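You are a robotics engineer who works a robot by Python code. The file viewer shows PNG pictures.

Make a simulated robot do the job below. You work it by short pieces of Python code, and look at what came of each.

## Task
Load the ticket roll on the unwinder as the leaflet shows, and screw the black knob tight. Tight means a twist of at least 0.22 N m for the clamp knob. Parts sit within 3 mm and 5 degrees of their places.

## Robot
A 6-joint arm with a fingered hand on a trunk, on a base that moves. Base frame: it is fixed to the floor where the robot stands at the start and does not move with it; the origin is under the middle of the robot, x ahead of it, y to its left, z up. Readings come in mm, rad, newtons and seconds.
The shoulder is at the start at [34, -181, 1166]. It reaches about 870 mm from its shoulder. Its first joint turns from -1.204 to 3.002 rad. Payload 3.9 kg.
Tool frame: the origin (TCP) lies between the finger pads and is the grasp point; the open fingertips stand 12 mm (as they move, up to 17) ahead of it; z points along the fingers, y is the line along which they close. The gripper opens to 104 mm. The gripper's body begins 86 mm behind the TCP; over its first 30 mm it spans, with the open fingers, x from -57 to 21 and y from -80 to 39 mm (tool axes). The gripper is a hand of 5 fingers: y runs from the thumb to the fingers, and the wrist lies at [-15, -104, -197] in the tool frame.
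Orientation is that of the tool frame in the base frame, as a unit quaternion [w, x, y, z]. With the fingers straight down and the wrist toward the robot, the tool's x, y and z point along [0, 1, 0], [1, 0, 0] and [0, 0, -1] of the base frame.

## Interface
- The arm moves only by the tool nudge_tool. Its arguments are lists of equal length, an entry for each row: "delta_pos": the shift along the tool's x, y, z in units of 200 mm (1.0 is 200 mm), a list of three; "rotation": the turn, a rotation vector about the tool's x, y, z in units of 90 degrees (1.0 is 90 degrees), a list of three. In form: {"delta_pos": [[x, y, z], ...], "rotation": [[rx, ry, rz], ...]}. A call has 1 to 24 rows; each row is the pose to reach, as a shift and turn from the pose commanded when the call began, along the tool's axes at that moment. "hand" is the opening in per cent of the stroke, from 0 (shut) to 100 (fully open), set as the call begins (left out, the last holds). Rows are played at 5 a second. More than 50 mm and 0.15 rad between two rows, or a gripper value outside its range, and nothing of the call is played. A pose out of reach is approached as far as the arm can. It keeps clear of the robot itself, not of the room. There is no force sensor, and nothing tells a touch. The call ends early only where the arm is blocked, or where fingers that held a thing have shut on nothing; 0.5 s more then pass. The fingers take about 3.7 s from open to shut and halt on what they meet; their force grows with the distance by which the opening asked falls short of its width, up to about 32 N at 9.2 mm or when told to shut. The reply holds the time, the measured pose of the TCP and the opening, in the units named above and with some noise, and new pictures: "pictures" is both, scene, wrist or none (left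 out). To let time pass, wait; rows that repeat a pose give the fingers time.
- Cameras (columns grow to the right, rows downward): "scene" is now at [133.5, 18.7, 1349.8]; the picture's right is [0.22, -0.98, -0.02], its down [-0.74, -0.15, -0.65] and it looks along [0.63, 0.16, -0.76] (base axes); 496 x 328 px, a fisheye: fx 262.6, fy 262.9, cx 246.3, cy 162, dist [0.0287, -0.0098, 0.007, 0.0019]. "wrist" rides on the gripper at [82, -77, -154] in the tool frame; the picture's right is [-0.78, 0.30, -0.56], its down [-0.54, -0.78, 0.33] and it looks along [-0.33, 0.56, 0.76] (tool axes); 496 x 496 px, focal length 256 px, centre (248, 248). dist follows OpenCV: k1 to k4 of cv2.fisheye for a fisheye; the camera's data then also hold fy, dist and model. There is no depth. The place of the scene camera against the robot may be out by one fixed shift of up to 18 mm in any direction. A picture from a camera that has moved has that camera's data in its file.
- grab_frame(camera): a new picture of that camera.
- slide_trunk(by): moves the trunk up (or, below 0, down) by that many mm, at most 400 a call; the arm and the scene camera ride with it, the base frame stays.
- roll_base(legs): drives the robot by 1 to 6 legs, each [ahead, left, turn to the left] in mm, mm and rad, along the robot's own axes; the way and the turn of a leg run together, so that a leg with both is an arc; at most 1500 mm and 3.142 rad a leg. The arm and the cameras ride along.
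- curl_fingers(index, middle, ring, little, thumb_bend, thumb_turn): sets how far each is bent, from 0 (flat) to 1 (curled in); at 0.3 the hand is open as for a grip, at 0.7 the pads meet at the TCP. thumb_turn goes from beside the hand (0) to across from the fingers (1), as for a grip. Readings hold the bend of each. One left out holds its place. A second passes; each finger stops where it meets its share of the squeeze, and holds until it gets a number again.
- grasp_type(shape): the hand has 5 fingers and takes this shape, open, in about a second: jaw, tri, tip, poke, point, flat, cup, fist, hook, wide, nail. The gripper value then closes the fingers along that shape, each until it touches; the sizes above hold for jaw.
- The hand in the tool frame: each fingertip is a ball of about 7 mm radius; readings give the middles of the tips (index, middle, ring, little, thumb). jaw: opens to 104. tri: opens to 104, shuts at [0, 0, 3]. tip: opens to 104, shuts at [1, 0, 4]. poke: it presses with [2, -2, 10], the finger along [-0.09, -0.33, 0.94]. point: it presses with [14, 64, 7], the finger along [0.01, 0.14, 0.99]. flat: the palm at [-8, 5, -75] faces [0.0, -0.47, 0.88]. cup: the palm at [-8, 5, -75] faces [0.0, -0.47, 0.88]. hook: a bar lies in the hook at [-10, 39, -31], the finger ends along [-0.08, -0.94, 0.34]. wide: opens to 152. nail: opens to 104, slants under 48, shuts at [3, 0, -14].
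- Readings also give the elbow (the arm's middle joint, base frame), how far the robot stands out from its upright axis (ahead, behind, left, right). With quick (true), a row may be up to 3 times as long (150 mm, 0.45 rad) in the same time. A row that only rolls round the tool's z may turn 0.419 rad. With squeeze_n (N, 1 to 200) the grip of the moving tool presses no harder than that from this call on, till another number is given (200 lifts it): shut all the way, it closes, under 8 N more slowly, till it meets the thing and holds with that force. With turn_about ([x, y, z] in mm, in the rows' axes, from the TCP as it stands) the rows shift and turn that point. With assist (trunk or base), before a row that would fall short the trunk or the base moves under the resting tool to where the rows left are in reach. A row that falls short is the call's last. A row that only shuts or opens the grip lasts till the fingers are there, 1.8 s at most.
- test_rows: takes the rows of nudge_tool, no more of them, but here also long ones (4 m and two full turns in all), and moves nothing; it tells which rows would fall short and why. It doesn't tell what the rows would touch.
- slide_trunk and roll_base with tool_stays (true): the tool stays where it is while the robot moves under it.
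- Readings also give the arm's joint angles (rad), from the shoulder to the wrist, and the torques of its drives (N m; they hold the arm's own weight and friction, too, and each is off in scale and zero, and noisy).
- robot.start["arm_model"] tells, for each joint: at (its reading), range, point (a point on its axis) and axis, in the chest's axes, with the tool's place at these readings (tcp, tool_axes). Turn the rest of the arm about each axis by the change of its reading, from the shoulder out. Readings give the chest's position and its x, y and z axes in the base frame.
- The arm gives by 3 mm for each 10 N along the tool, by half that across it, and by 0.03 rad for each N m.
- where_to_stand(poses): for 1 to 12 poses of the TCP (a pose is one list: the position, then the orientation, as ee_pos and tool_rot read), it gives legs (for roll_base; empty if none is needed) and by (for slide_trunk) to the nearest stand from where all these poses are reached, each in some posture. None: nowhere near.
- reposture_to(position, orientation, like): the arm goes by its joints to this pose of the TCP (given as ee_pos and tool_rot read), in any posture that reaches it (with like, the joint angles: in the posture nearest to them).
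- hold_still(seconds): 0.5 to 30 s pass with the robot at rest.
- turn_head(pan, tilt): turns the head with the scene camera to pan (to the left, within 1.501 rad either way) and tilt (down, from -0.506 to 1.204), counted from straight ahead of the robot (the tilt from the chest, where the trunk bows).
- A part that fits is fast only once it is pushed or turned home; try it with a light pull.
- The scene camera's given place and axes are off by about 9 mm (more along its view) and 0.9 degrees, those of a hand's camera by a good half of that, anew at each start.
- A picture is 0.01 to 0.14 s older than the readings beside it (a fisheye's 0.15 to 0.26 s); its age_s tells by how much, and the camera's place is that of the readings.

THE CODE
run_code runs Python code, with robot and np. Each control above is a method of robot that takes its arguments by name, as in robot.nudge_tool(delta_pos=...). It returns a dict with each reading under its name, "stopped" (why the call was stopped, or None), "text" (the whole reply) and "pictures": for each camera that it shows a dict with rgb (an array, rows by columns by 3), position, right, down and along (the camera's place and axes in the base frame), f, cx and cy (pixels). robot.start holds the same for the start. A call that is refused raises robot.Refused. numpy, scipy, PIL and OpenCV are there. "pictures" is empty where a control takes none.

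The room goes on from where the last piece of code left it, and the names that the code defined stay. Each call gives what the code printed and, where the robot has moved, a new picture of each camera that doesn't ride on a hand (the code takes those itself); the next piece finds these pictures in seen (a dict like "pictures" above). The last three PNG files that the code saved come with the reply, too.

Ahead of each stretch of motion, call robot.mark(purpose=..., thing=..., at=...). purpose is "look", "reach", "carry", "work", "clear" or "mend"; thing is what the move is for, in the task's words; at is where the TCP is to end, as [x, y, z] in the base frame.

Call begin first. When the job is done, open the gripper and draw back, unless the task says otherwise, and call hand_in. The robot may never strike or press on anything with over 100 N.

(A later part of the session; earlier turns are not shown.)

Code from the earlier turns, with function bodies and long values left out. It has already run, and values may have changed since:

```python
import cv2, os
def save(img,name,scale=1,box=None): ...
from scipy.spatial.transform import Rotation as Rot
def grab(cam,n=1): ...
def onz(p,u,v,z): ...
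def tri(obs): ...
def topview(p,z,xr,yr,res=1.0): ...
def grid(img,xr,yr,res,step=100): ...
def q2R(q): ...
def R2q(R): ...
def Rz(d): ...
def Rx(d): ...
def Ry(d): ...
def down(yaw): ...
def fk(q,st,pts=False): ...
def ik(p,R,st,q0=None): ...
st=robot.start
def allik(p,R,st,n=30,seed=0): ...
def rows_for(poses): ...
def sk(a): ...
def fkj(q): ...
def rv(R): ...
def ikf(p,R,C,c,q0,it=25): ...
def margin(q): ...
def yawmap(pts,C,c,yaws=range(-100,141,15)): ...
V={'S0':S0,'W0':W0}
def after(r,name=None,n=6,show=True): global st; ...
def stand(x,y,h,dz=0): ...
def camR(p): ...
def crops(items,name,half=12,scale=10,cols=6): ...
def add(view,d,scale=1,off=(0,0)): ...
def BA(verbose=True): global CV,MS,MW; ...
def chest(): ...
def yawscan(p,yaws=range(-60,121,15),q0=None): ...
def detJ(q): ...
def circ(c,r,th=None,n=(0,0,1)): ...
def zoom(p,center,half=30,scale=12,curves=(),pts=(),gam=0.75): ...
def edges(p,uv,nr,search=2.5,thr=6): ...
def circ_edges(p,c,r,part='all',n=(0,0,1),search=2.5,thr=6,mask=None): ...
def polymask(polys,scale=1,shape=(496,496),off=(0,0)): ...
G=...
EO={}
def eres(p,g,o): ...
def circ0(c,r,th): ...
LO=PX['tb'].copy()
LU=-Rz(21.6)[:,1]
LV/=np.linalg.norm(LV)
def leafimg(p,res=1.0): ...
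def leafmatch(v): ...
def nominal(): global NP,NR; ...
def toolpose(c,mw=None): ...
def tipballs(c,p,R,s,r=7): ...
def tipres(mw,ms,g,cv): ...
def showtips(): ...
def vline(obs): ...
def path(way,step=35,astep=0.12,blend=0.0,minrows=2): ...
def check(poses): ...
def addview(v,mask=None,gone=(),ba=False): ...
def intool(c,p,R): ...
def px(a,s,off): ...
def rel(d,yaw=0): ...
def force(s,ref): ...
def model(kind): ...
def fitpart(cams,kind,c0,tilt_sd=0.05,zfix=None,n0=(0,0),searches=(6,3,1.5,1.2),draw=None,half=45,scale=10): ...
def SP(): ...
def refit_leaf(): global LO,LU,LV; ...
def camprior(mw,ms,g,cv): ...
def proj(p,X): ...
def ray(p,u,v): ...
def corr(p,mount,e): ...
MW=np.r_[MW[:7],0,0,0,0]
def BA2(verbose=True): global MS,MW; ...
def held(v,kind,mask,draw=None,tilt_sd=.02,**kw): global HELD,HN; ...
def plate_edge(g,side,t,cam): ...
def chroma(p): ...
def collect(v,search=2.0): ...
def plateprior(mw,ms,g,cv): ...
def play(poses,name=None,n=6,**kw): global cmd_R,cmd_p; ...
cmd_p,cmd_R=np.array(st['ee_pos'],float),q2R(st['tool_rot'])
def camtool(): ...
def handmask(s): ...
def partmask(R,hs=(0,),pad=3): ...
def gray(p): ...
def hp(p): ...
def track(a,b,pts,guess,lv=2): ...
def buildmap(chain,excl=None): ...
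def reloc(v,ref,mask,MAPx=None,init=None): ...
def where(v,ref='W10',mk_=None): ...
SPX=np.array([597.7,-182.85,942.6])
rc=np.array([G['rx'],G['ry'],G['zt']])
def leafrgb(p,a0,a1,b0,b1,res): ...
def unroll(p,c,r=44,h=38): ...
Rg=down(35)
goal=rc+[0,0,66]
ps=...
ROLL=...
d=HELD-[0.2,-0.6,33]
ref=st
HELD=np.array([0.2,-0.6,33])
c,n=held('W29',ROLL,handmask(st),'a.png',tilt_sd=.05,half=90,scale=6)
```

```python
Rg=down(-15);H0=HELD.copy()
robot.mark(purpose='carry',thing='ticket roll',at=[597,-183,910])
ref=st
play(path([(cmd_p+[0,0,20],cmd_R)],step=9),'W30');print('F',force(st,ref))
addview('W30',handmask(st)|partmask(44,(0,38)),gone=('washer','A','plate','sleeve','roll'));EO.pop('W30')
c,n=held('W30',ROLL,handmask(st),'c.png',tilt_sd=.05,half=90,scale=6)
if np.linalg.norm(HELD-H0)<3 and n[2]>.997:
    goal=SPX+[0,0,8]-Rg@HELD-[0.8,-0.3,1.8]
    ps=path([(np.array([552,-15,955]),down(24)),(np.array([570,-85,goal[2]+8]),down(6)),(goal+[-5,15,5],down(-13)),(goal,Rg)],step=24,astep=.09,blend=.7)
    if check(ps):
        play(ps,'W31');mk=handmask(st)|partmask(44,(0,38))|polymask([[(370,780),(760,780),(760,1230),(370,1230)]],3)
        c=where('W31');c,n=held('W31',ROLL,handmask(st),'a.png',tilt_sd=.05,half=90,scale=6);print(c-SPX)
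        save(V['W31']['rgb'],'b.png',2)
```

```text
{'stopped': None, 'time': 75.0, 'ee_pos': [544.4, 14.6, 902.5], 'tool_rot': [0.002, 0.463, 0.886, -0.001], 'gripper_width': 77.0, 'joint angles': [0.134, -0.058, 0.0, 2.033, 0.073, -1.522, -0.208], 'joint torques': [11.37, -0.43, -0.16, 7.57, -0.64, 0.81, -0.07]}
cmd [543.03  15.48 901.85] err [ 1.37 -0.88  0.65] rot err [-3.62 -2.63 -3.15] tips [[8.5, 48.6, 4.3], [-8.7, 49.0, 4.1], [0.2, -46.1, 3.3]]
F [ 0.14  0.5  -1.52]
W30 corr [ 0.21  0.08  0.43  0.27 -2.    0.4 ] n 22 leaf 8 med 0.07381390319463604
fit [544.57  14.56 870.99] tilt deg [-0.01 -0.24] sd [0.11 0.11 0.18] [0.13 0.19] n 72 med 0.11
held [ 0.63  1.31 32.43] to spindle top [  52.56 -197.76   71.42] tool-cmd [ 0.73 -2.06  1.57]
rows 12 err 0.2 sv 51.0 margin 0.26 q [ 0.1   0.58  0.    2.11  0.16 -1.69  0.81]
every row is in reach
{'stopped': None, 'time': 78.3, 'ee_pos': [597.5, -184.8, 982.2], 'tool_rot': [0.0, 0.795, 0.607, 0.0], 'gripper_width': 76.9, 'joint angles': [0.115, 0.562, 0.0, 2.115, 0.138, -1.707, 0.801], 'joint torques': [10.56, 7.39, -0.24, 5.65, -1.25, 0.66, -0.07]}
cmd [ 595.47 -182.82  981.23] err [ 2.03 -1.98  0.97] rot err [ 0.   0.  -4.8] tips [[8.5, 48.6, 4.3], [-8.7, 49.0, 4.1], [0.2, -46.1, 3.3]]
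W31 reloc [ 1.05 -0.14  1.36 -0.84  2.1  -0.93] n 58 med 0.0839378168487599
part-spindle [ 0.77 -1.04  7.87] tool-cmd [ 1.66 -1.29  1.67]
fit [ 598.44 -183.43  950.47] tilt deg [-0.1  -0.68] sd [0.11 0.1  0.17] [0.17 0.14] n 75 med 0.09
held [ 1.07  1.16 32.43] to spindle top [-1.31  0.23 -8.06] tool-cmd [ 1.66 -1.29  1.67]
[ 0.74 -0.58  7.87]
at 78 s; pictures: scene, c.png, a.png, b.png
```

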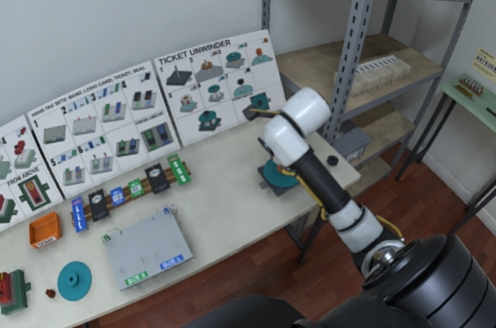

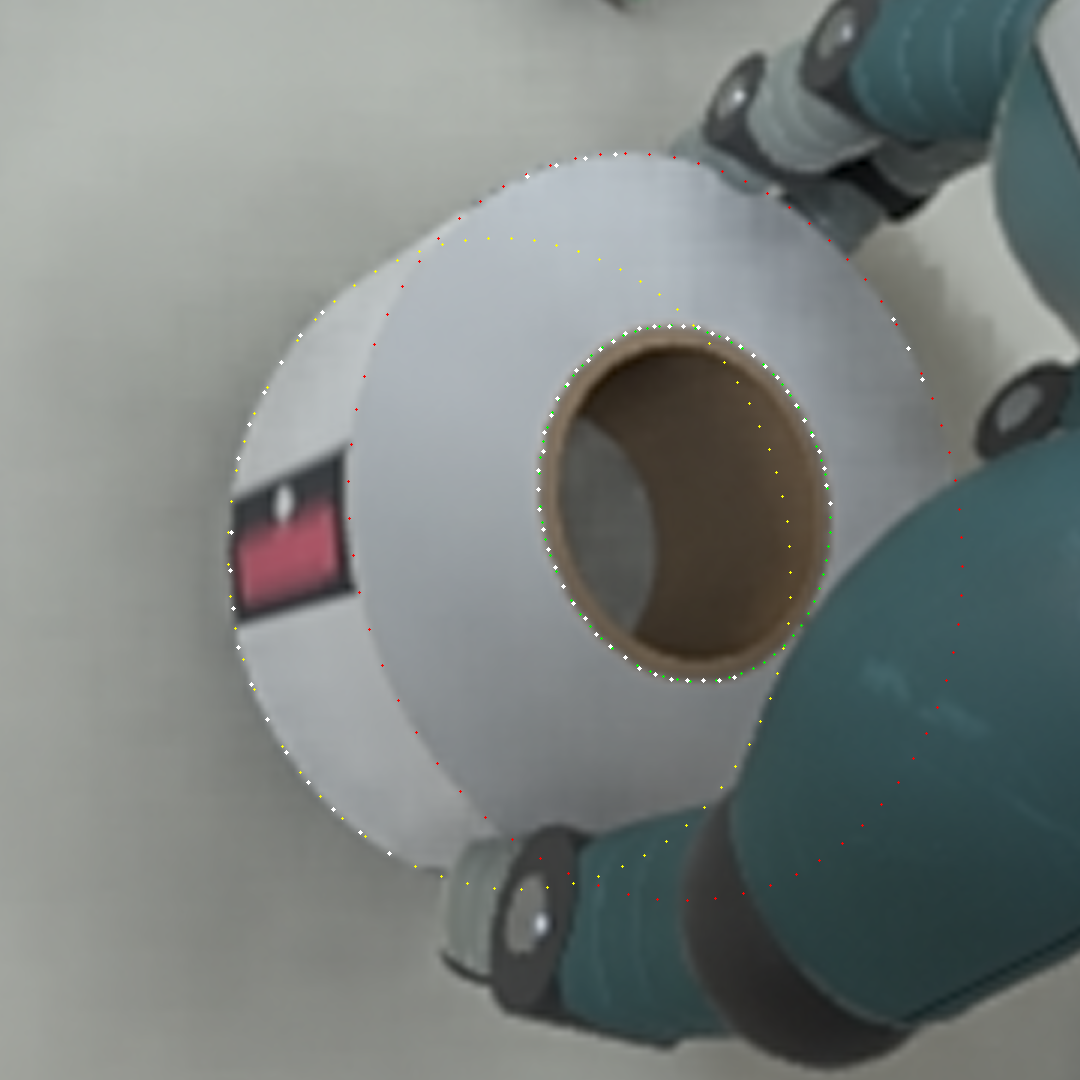

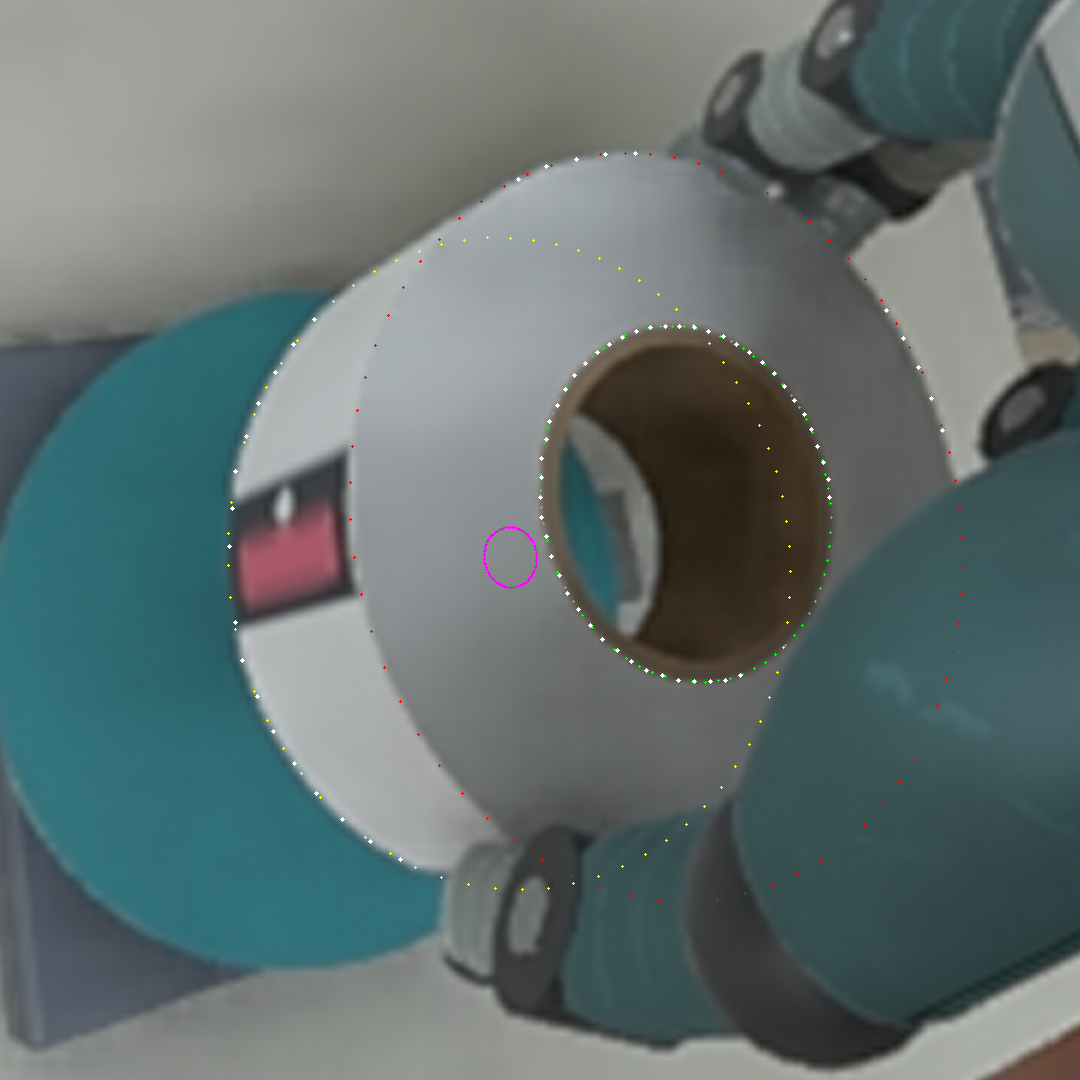

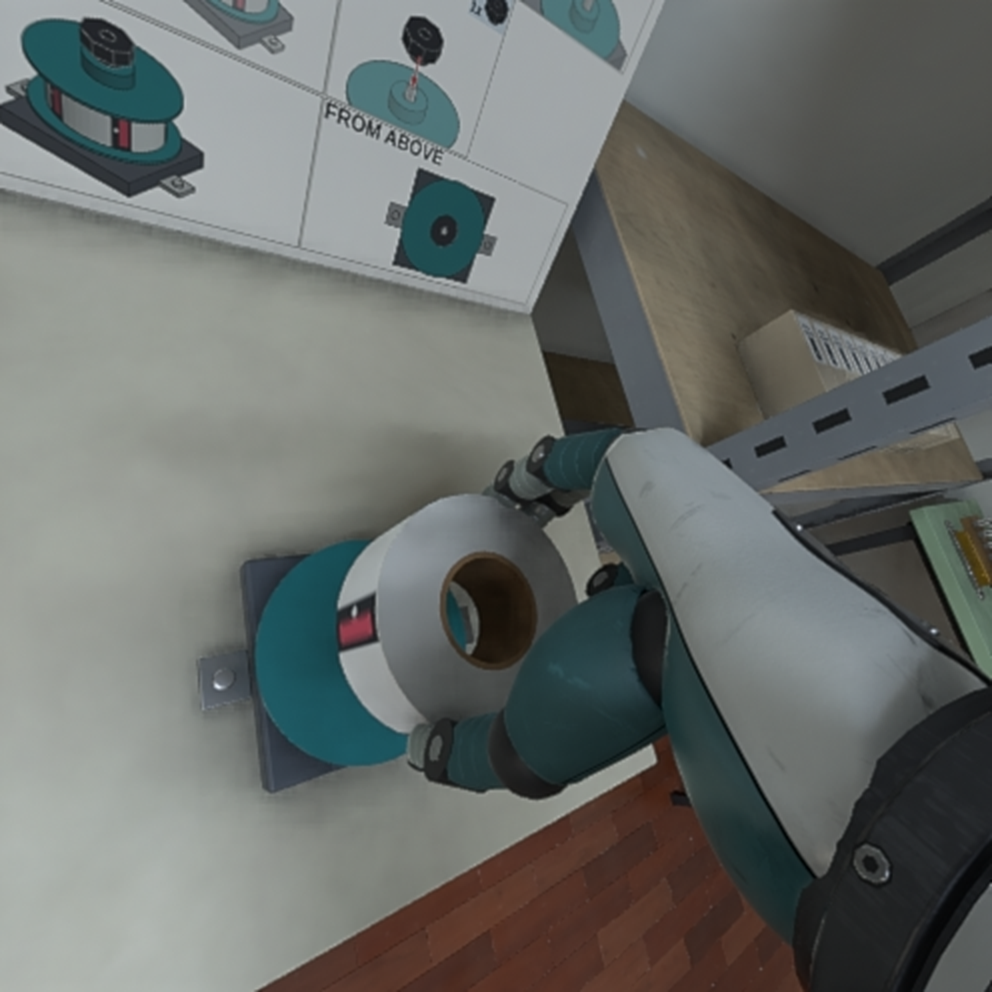

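```python
ref=st;H0=HELD.copy();d=(SPX-c)*[1,1,0]
play(path([(cmd_p+d*.7+[0,0,919.5-c[2]],cmd_R)],step=10),'W32');c=where('W32')
c,n=held('W32',ROLL,handmask(st),tilt_sd=.05);print(c-SPX)
save(zoom(CV['W32'],c+[0,0,30],35,14,[circ(c,19),circ([*SPX[:2],916],18.4)],gam=.55),'a.png')
d=(SPX-c)*[1,1,0]
if np.linalg.norm(d)<1.3:
    play(path([(cmd_p+d*.9+[0,0,-1.5],cmd_R),(cmd_p+d*.9+[0,0,910-c[2]],cmd_R)],step=3),'W33');c=where('W33','W11');print('F',force(st,ref))
    c,n=held('W33',ROLL,handmask(st),tilt_sd=.05);print(c-SPX)
    save(zoom(CV['W33'],c+[0,0,30],35,14,[circ(c,19),circ([*SPX[:2],916],18.4)],gam=.55),'b.png')
```

```text
{'stopped': None, 'time': 79.6, 'ee_pos': [596.3, -182.2, 950.6], 'tool_rot': [-0.001, 0.794, 0.608, 0.0], 'gripper_width': 76.9, 'joint angles': [0.068, 0.515, 0.0, 2.068, 0.084, -1.62, 0.787], 'joint torques': [9.23, 7.38, -0.28, 6.28, -1.36, 0.74, -0.03]}
cmd [ 594.95 -182.42  950.26] err [1.35 0.22 0.34] rot err [ 1.59  1.22 -2.  ] tips [[8.5, 48.6, 4.3], [-8.7, 49.0, 4.1], [0.2, -46.1, 3.3]]
W32 reloc [ 0.31  0.65 -0.07 -1.68  0.91 -1.25] n 62 med 0.04477727772473372
part-spindle [ -0.2    0.94 -23.18] tool-cmd [ 1.22 -0.2   1.59]
fit [ 597.47 -181.84  919.5 ] tilt deg [-0.13 -0.74] sd [0.11 0.1  0.17] [0.16 0.14] n 73 med 0.08
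held [ 1.13  1.11 32.35] to spindle top [-0.33 -1.36 22.91] tool-cmd [ 1.22 -0.2   1.59]
[ -0.23   1.01 -23.1 ]
{'stopped': None, 'time': 80.9, 'ee_pos': [595.9, -184.6, 941.2], 'tool_rot': [0.0, 0.795, 0.607, 0.0], 'gripper_width': 76.5, 'joint angles': [0.054, 0.508, 0.0, 2.049, 0.072, -1.588, 0.787], 'joint torques': [9.18, 7.23, -0.03, 6.23, -1.37, 0.74, -0.03]}
cmd [ 595.16 -183.33  940.76] err [ 0.74 -1.27  0.44] rot err [ 0.   0.  -4.8] tips [[8.5, 48.6, 4.3], [-8.6, 48.1, 3.6], [0.8, -45.9, 3.5]]
W33 reloc [ 0.16  0.63  0.68 -2.22  2.82 -2.32] n 62 med 0.05311505920188609
part-spindle [  0.05  -0.22 -32.94] tool-cmd [ 1.32 -0.48  1.25]
F [ 0.21  0.15 -0.36]
fit [ 597.58 -183.11  909.67] tilt deg [-0.06 -0.15] sd [0.11 0.1  0.16] [0.17 0.15] n 74 med 0.09
held [ 1.05  0.96 32.34] to spindle top [-0.45 -0.09 32.73] tool-cmd [ 1.32 -0.48  1.25]
[ -0.12  -0.26 -32.93]
at 81 s; pictures: scene, a.png, b.png
```

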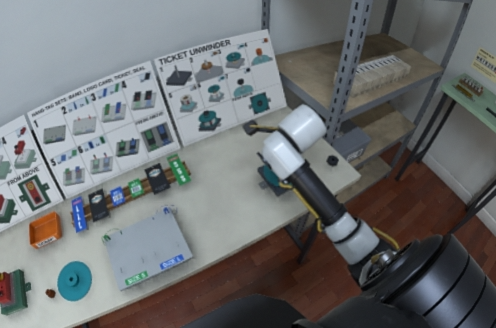

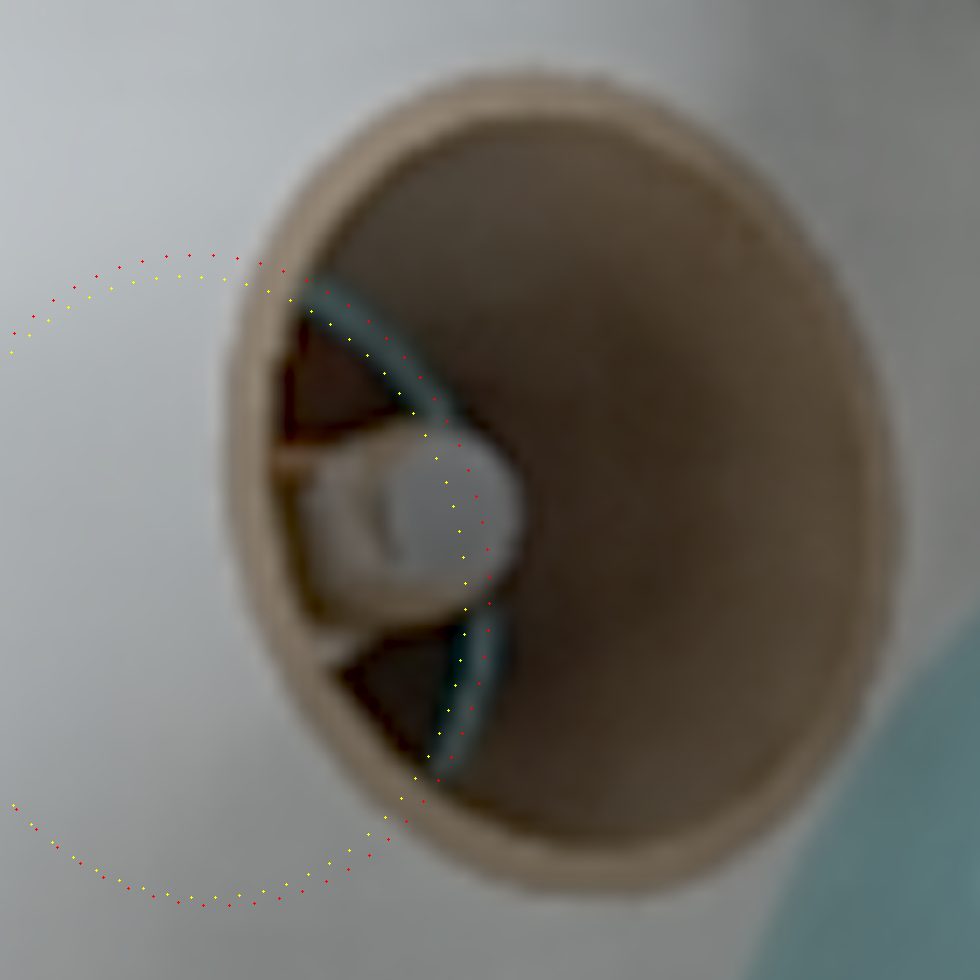

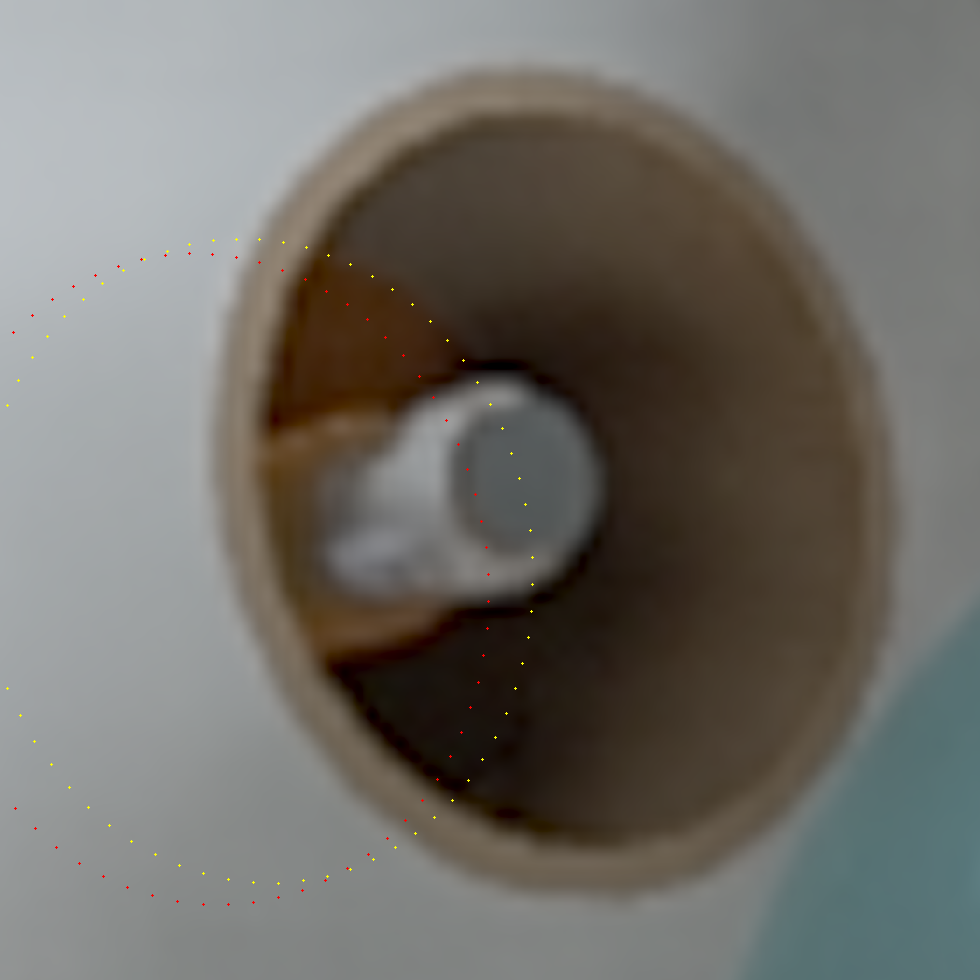

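```python
ref=st
play(path([(cmd_p+[0,0,877.3-c[2]],cmd_R)],step=6),'W34');print('F',force(st,ref))
addview('W34',handmask(st)|partmask(57,(0,38),0),gone=('washer','A','sleeve','roll'));EO.pop('W34')
c,n=held('W34',ROLL,handmask(st),'a.png',tilt_sd=.05,half=90,scale=6);print(c-SPX,c[2]-G['zt'])
# stands for the far disc
bB=np.array([G['bx'],G['by'],866.]);print(bB)
def stand2(x,y,h):
    x0,y0,h0=st['robot x, y, heading'];C,c_=chest();D=Rz(h-np.degrees(h0))
    return D@C,D@(c_-[x0,y0,0])+[x,y,0]
for x,y,h in [(50,21,80),(50,21,95),(0,0,70),(0,0,85),(-30,0,75),(-50,20,65),(-80,100,60),(-120,200,50),(-200,350,35),(-200,500,22)]:
    C,c_=stand2(x,y,h);print(x,y,h,yawmap([bB,bB+[0,0,110]],C,c_,range(-40,181,15)))
```

```text
{'stopped': None, 'time': 82.6, 'ee_pos': [595.4, -183.8, 909.0], 'tool_rot': [0.0, 0.795, 0.607, 0.0], 'gripper_width': 76.7, 'joint angles': [0.021, 0.463, 0.0, 1.984, 0.026, -1.496, 0.777], 'joint torques': [8.94, 6.56, -0.14, 5.7, -0.97, 0.43, -0.07]}
cmd [ 595.16 -183.33  908.39] err [ 0.24 -0.47  0.61] rot err [ 0.   0.  -4.8] tips [[8.5, 48.6, 4.3], [-8.6, 48.1, 3.6], [0.8, -45.9, 3.5]]
F [ 1.44 -0.76  1.24]
W34 corr [ 0.41  0.2   1.47 -0.31  1.21 -1.13] n 41 leaf 5 med 0.0896639861768093
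fit [ 597.54 -182.74  878.32] tilt deg [ 0.12 -0.12] sd [0.12 0.1  0.18] [0.17 0.15] n 72 med 0.09
held [ 0.83  0.86 32.25] to spindle top [-0.4  -0.46 64.08] tool-cmd [ 1.38 -0.01  2.18]
[ -0.16   0.11 -64.28] 27.376347311502286
[340.85 426.29 866.  ]
50 21 80 ..#..#########.
50 21 95 .....#####...##
0 0 70 ......#######..
0 0 85 ...############
-30 0 75 ..###########..
-50 20 65 .#..#########..
-80 100 60 .#..########...
-120 200 50 #...########...
-200 350 35 ###########....
-200 500 22 ##########.....
at 83 s; pictures: scene, a.png
```

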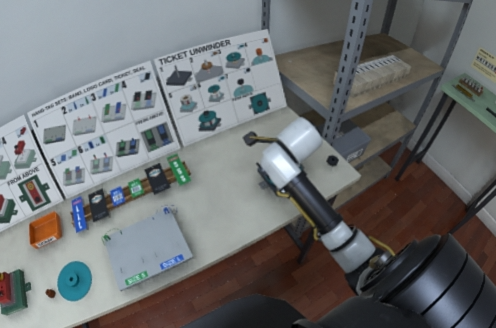

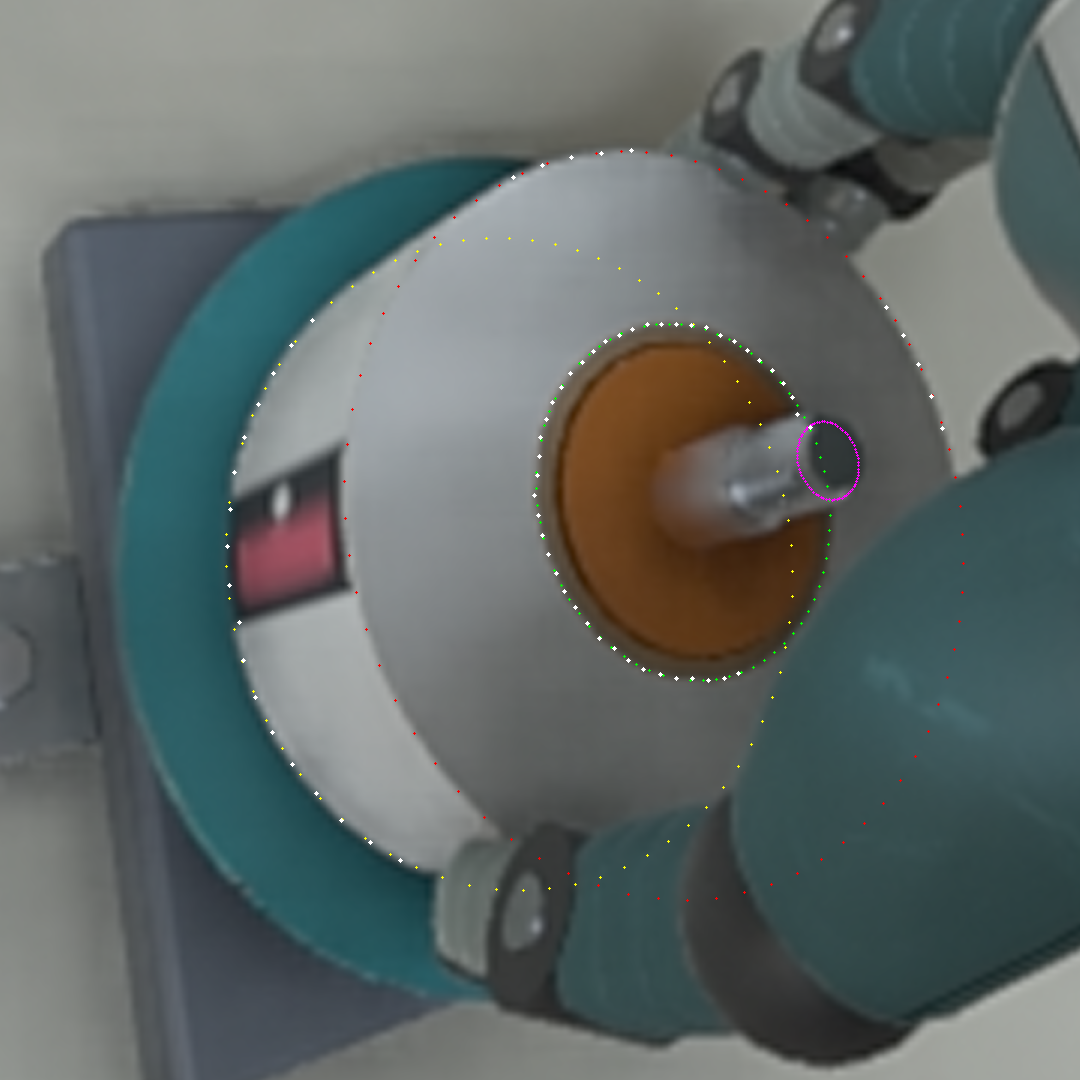

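```python
def yawrange(p,C,c_,y0=0,svmin=30):
    q0,e,sv,P=ikf(p,down(y0),C,c_,np.array([.3,.5,0,1.7,.3,-1.4,.4]),60);out=[];svs=[sv]
    if e>1: return None
    for s in (-5,5):
        q=q0.copy();y=y0
        while abs(y)<170:
            q,e,sv,P=ikf(p,down(y+s),C,c_,q,30)
            if e>1 or sv<svmin or margin(q)<.1: break
            y+=s;svs.append(sv)
        out.append(y)
    return out,round(min(svs))
for x,y,h in [(50,21,22),(0,0,22),(0,0,12),(-20,20,15),(0,40,10),(0,40,18),(-30,0,22),(-40,40,18),(0,80,10),(-30,80,15),(20,20,5)]:
    C,c_=stand2(x,y,h);print((x,y,h),'spindle',yawrange(np.r_[SPX[:2],955],C,c_,-15),'knob',yawrange(np.array([618,-352,868]),C,c_,-15))
for x,y,h,yaw in [(0,10,70,75),(-10,10,72,75),(-20,20,68,70),(0,20,80,70),(-20,30,72,65)]:
    C,c_=stand2(x,y,h)
    for z in (866,985):
        q,e,sv,P=ikf(np.r_[bB[:2],z],down(yaw),C,c_,np.array([.2,0,0,1.9,0,-1.4,.2]),60);print((x,y,h,yaw),q,round(e,1),round(sv),'elbow',P[2].round(),'over edge by',round((P[2][:2]-[558,-435])@[.932,.363]))
```

```text
(50, 21, 22) spindle ([-55, 110], 36) knob ([-105, 85], 31)
(0, 0, 22) spindle ([-65, 100], 64) knob ([-120, 70], 30)
(0, 0, 12) spindle ([-85, 95], 63) knob ([-105, 55], 33)
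(-20, 20, 15) spindle ([-90, 95], 51) knob ([-95, 45], 37)
(0, 40, 10) spindle ([-90, 90], 59) knob ([-95, 45], 34)
(0, 40, 18) spindle ([-75, 95], 60) knob ([-110, 55], 30)
(-30, 0, 22) spindle ([-75, 100], 52) knob ([-100, 55], 32)
(-40, 40, 18) spindle ([-95, 95], 36) knob ([-85, 35], 34)
(0, 80, 10) spindle ([-95, 90], 49) knob ([-90, 35], 31)
(-30, 80, 15) spindle ([-100, 90], 35) knob ([-85, 25], 31)
(20, 20, 5) spindle ([-95, 85], 73) knob ([-100, 55], 31)
(0, 10, 70, 75) [ 0.23 -0.13  0.    1.75 -0.07 -1.32 -0.1 ] 0.1 97 elbow [169.  69. 978.] over edge by -179
(0, 10, 70, 75) [ 0.4  -0.16  0.    1.94 -0.11 -1.68 -0.12] 0.0 83 elbow [ 177.  121. 1001.] over edge by -153
(-10, 10, 72, 75) [ 0.22 -0.06  0.    1.77 -0.02 -1.33 -0.06] 0.0 97 elbow [180.  64. 974.] over edge by -172
(-10, 10, 72, 75) [ 0.39 -0.07  0.    1.96 -0.04 -1.7  -0.06] 0.0 81 elbow [191. 115. 995.] over edge by -142
(-20, 20, 68, 70) [ 0.24 -0.13  0.    1.73 -0.11 -1.31 -0.05] 0.1 98 elbow [152.  76. 978.] over edge by -193
(-20, 20, 68, 70) [ 0.41 -0.16  0.    1.92 -0.14 -1.67 -0.08] 0.0 85 elbow [ 162.  126. 1002.] over edge by -166
(0, 20, 80, 70) [ 0.08  0.08  0.    1.91 -0.04 -1.34  0.2 ] 0.0 90 elbow [216.  48. 964.] over edge by -144
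(0, 20, 80, 70) [ 0.26  0.1   0.    2.12 -0.02 -1.74  0.18] 0.0 67 elbow [233. 104. 979.] over edge by -107
(-20, 30, 72, 65) [ 0.17 -0.07  0.    1.81 -0.14 -1.33  0.11] 0.0 95 elbow [161.  70. 970.] over edge by -186
(-20, 30, 72, 65) [ 0.35 -0.08  0.    2.01 -0.16 -1.7   0.06] 0.0 79 elbow [173. 125. 990.] over edge by -156
at 83 s; pictures: none, as the robot has not moved
```

```python
def leg_to(x,y,h):
    x0,y0,h0=st['robot x, y, heading'];th=np.radians(h)-h0
    d=Rz(-np.degrees(h0+th/2))[:2,:2]@[x-x0,y-y0]/np.sinc(th/2/np.pi);return [float(d[0]),float(d[1]),float(th)]
def roll_to(x,y,h):
    global cmd_p,cmd_R
    a=np.array(st['robot x, y, heading']);r=robot.roll_base(legs=[leg_to(x,y,h)]);after(r);b=np.array(r['robot x, y, heading']);print(b,np.degrees(b[2]))
    D=Rz(np.degrees(b[2]-a[2]));cmd_p=D@(cmd_p-[a[0],a[1],0])+[b[0],b[1],0];cmd_R=D@cmd_R
    print('cmd',cmd_p,'err',np.array(r['ee_pos'])-cmd_p,Rot.from_matrix(q2R(r['tool_rot'])@cmd_R.T).as_rotvec()*1000);return r
robot.mark(purpose='clear',thing='ticket roll',at=[596,-183,985])
play([(cmd_p+[0,0,.5],cmd_R)],hand=100)
play(path([(np.r_[cmd_p[:2],975],cmd_R)],step=25),'W35')
robot.mark(purpose='reach',thing='upper disc of the unwinder',at=bB.tolist())
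ps=path([(np.array([592,52,975]),down(27))],step=40)
if not st['stopped'] and check(ps):
    play(ps,hand=54)
    r=roll_to(0,10,70)
    after(st,'W36',show=False);V['S36']=grab('scene',6)
    save(V['W35']['rgb'],'c.png',2);save(V['W36']['rgb'],'a.png',2);save(V['S36']['rgb'],'b.png',3)
```

```text
{'stopped': None, 'time': 84.9, 'ee_pos': [595.3, -183.7, 909.0], 'tool_rot': [0.0, 0.795, 0.607, 0.0], 'gripper_width': 94.2, 'joint angles': [0.021, 0.463, 0.0, 1.984, 0.026, -1.496, 0.778], 'joint torques': [8.81, 7.07, -0.22, 6.14, -1.17, 0.53, -0.04]}
cmd [ 595.16 -183.33  908.89] err [ 0.14 -0.37  0.11] rot err [ 0.   0.  -4.8] tips [[8.9, 58.1, 2.8], [-9.1, 59.2, 4.4], [0.3, -59.2, 1.4]]
{'stopped': None, 'time': 86.8, 'ee_pos': [595.3, -183.2, 976.7], 'tool_rot': [0.0, 0.795, 0.607, 0.001], 'gripper_width': 94.2, 'joint angles': [0.103, 0.553, 0.0, 2.112, 0.124, -1.693, 0.799], 'joint torques': [9.6, 7.13, -0.03, 5.33, -1.05, 0.45, -0.07]}
cmd [ 595.16 -183.33  975.  ] err [0.14 0.13 1.7 ] rot err [ 1.22 -1.59 -4.8 ] tips [[8.9, 58.1, 2.8], [-9.1, 59.2, 4.4], [0.3, -59.2, 1.4]]
rows 8 err 0.0 sv 56.0 margin 0.24 q [ 0.4  -0.16  0.    1.9  -0.11 -1.64 -0.11]
every row is in reach
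{'stopped': None, 'time': 94.7, 'ee_pos': [594.3, 52.6, 974.8], 'tool_rot': [0.0, 0.523, 0.852, -0.002], 'gripper_width': 55.4, 'joint angles': [0.405, -0.164, 0.0, 1.901, -0.117, -1.649, -0.112], 'joint torques': [13.34, -0.97, -0.25, 6.14, -0.46, 0.78, -0.02]}
cmd [592.  52. 975.] err [ 2.3  0.6 -0.2] rot err [-3.41  2.09 -1.52] tips [[8.7, 35.0, 4.2], [-8.2, 34.9, 4.5], [0.3, -35.7, 3.2]]
{'stopped': None, 'time': 97.4, 'ee_pos': [341.6, 434.7, 974.5], 'tool_rot': [-0.001, 0.133, 0.991, -0.002], 'gripper_width': 55.4, 'joint angles': [0.403, -0.164, 0.0, 1.902, -0.117, -1.651, -0.112], 'joint torques': [13.72, -1.82, -0.05, 6.01, -0.62, 0.78, -0.06]}
[1.1  9.6  1.23] 70.58840036011742
cmd [338.   435.45 975.  ] err [ 3.6  -0.75 -0.5 ] [ -3.71   2.49 -11.26]
at 97 s; pictures: scene, c.png, a.png, b.png
```

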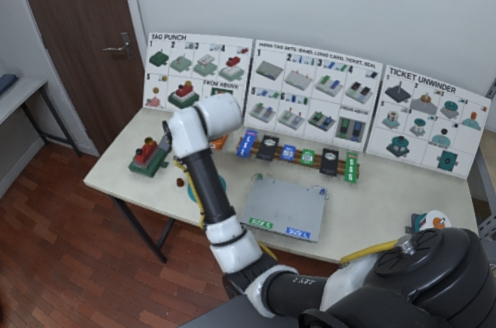

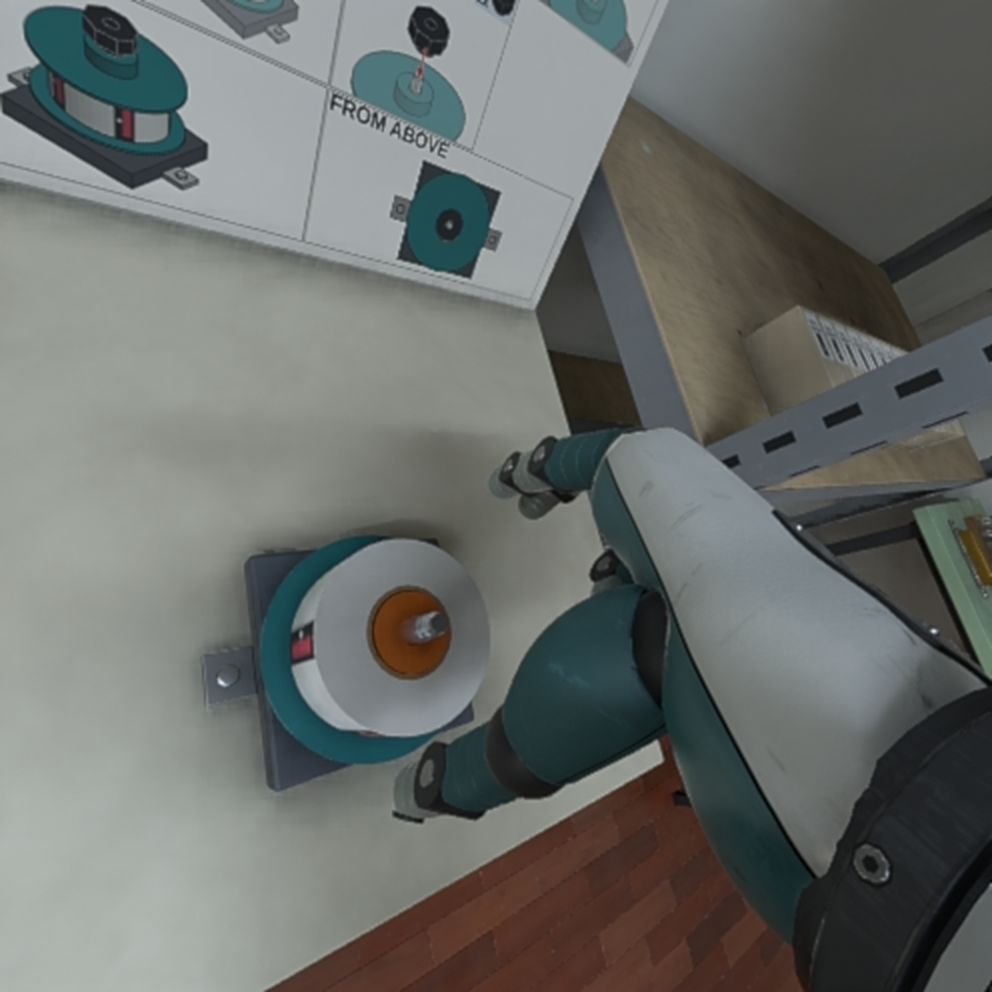

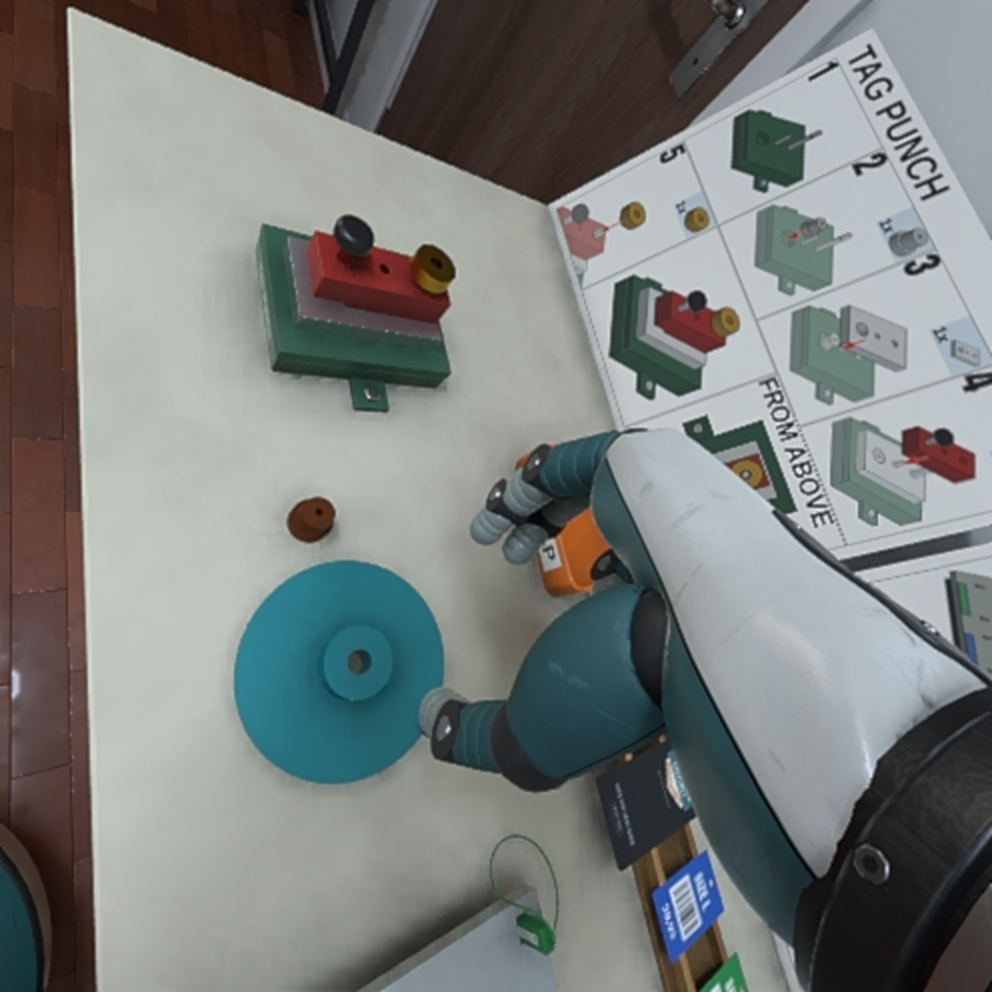

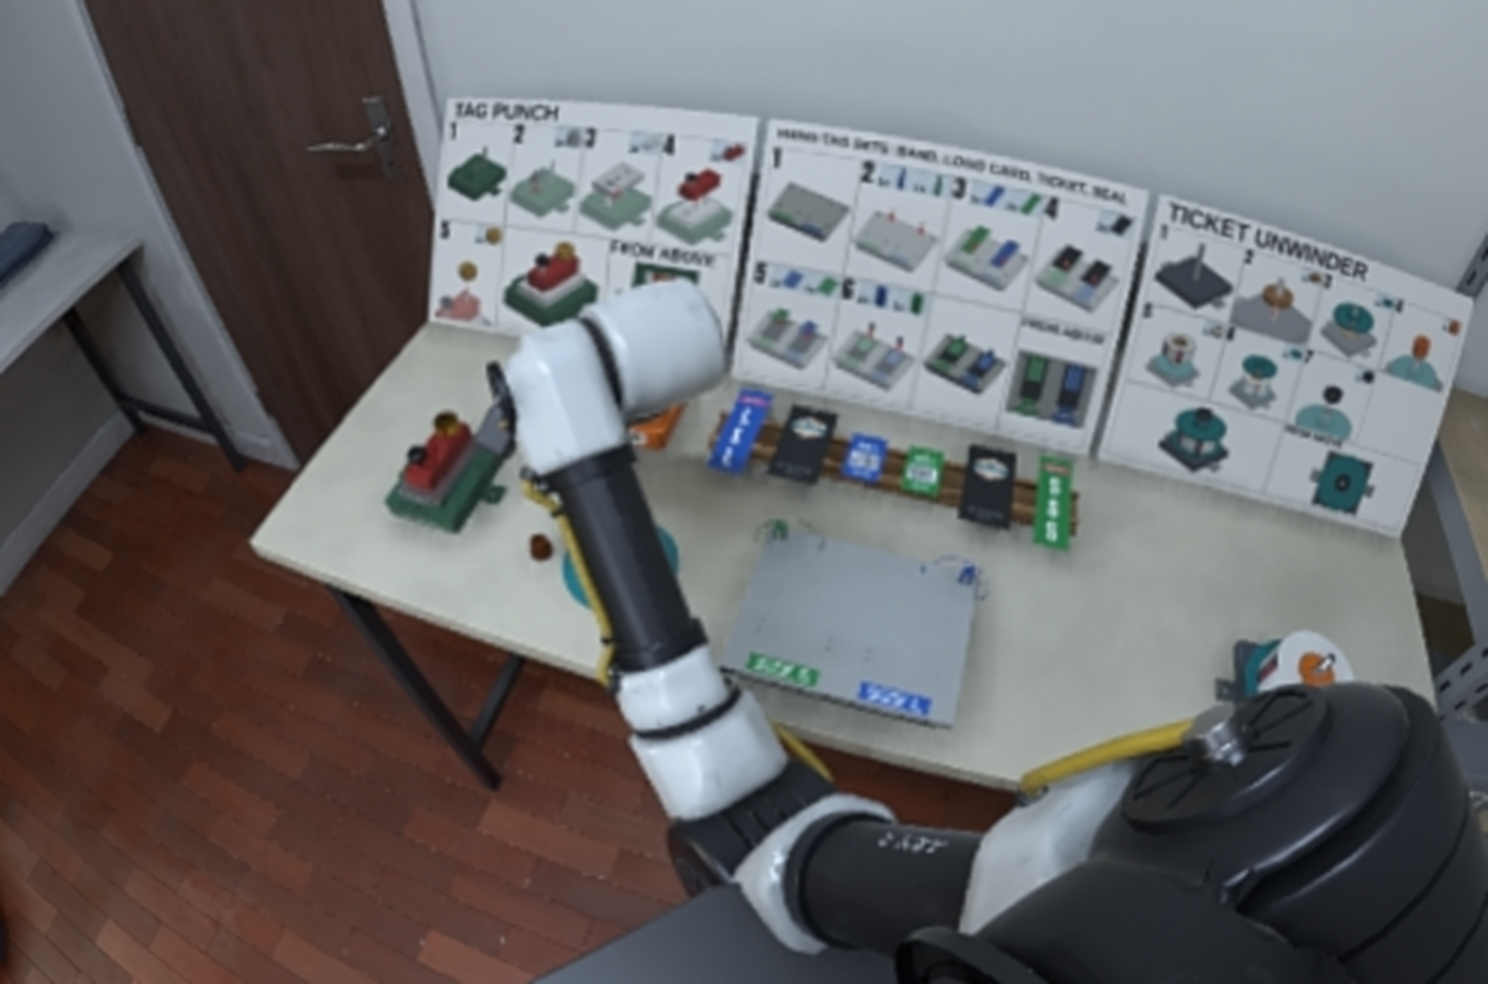

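```python
cmd_R=down(75.0);cmd_p=np.array([340.5,433.5,975.])
def simple(v): CV[v]=corr(V[v],MW,np.zeros(6));return toolpose(CV[v])
p,R=simple('W36');HELD=R.T@(np.r_[bB[:2],G['zt']]-p)
c,n=held('W36','disc',handmask(st),'b.png',half=70,scale=7,searches=(8,4,2,1.2))
d=HELD-[0.3,-1.0,32];print(d)
ps=path([rel(d*[1,1,.6]),rel(d)],step=25)
if check(ps):
    play(ps,'W37');simple('W37');HELD=np.array([.3,-1,32.])
    c,n=held('W37','disc',handmask(st),'a.png',half=85,scale=7)
```

```text
fit [335.72 427.12 851.7 ] tilt deg [-0.11 -0.05] sd [0.09 0.05 0.25] [0.22 0.19] n 82 med 0.07
held [  2.43  -9.3  124.17] to spindle top [ 261.42 -610.31   90.7 ] tool-cmd [-0.11  2.43  0.84]
[ 2.13 -8.3  92.17]
rows 5 err 0.0 sv 87.0 margin 0.25 q [ 0.24 -0.14  0.    1.8  -0.08 -1.38 -0.1 ]
every row is in reach
{'stopped': None, 'time': 98.7, 'ee_pos': [335.6, 427.1, 883.0], 'tool_rot': [-0.001, 0.133, 0.991, -0.003], 'gripper_width': 55.4, 'joint angles': [0.246, -0.152, 0.0, 1.791, -0.098, -1.384, -0.103], 'joint torques': [11.98, -1.01, -0.07, 7.15, -0.58, 0.81, 0.0]}
cmd [336.3  426.03 882.83] err [-0.7   1.07  0.17] rot err [-5.69  2.77 -5.02] tips [[8.7, 35.0, 4.2], [-8.2, 34.9, 4.5], [0.3, -35.7, 3.2]]
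fit [334.85 425.78 850.77] tilt deg [-0.13 -0.23] sd [0.08 0.05 0.16] [0.18 0.17] n 71 med 0.09
held [-0.08 -1.16 31.64] to spindle top [ 262.29 -608.98   91.64] tool-cmd [-1.24  0.96 -0.43]
at 99 s; pictures: scene, b.png, a.png
```

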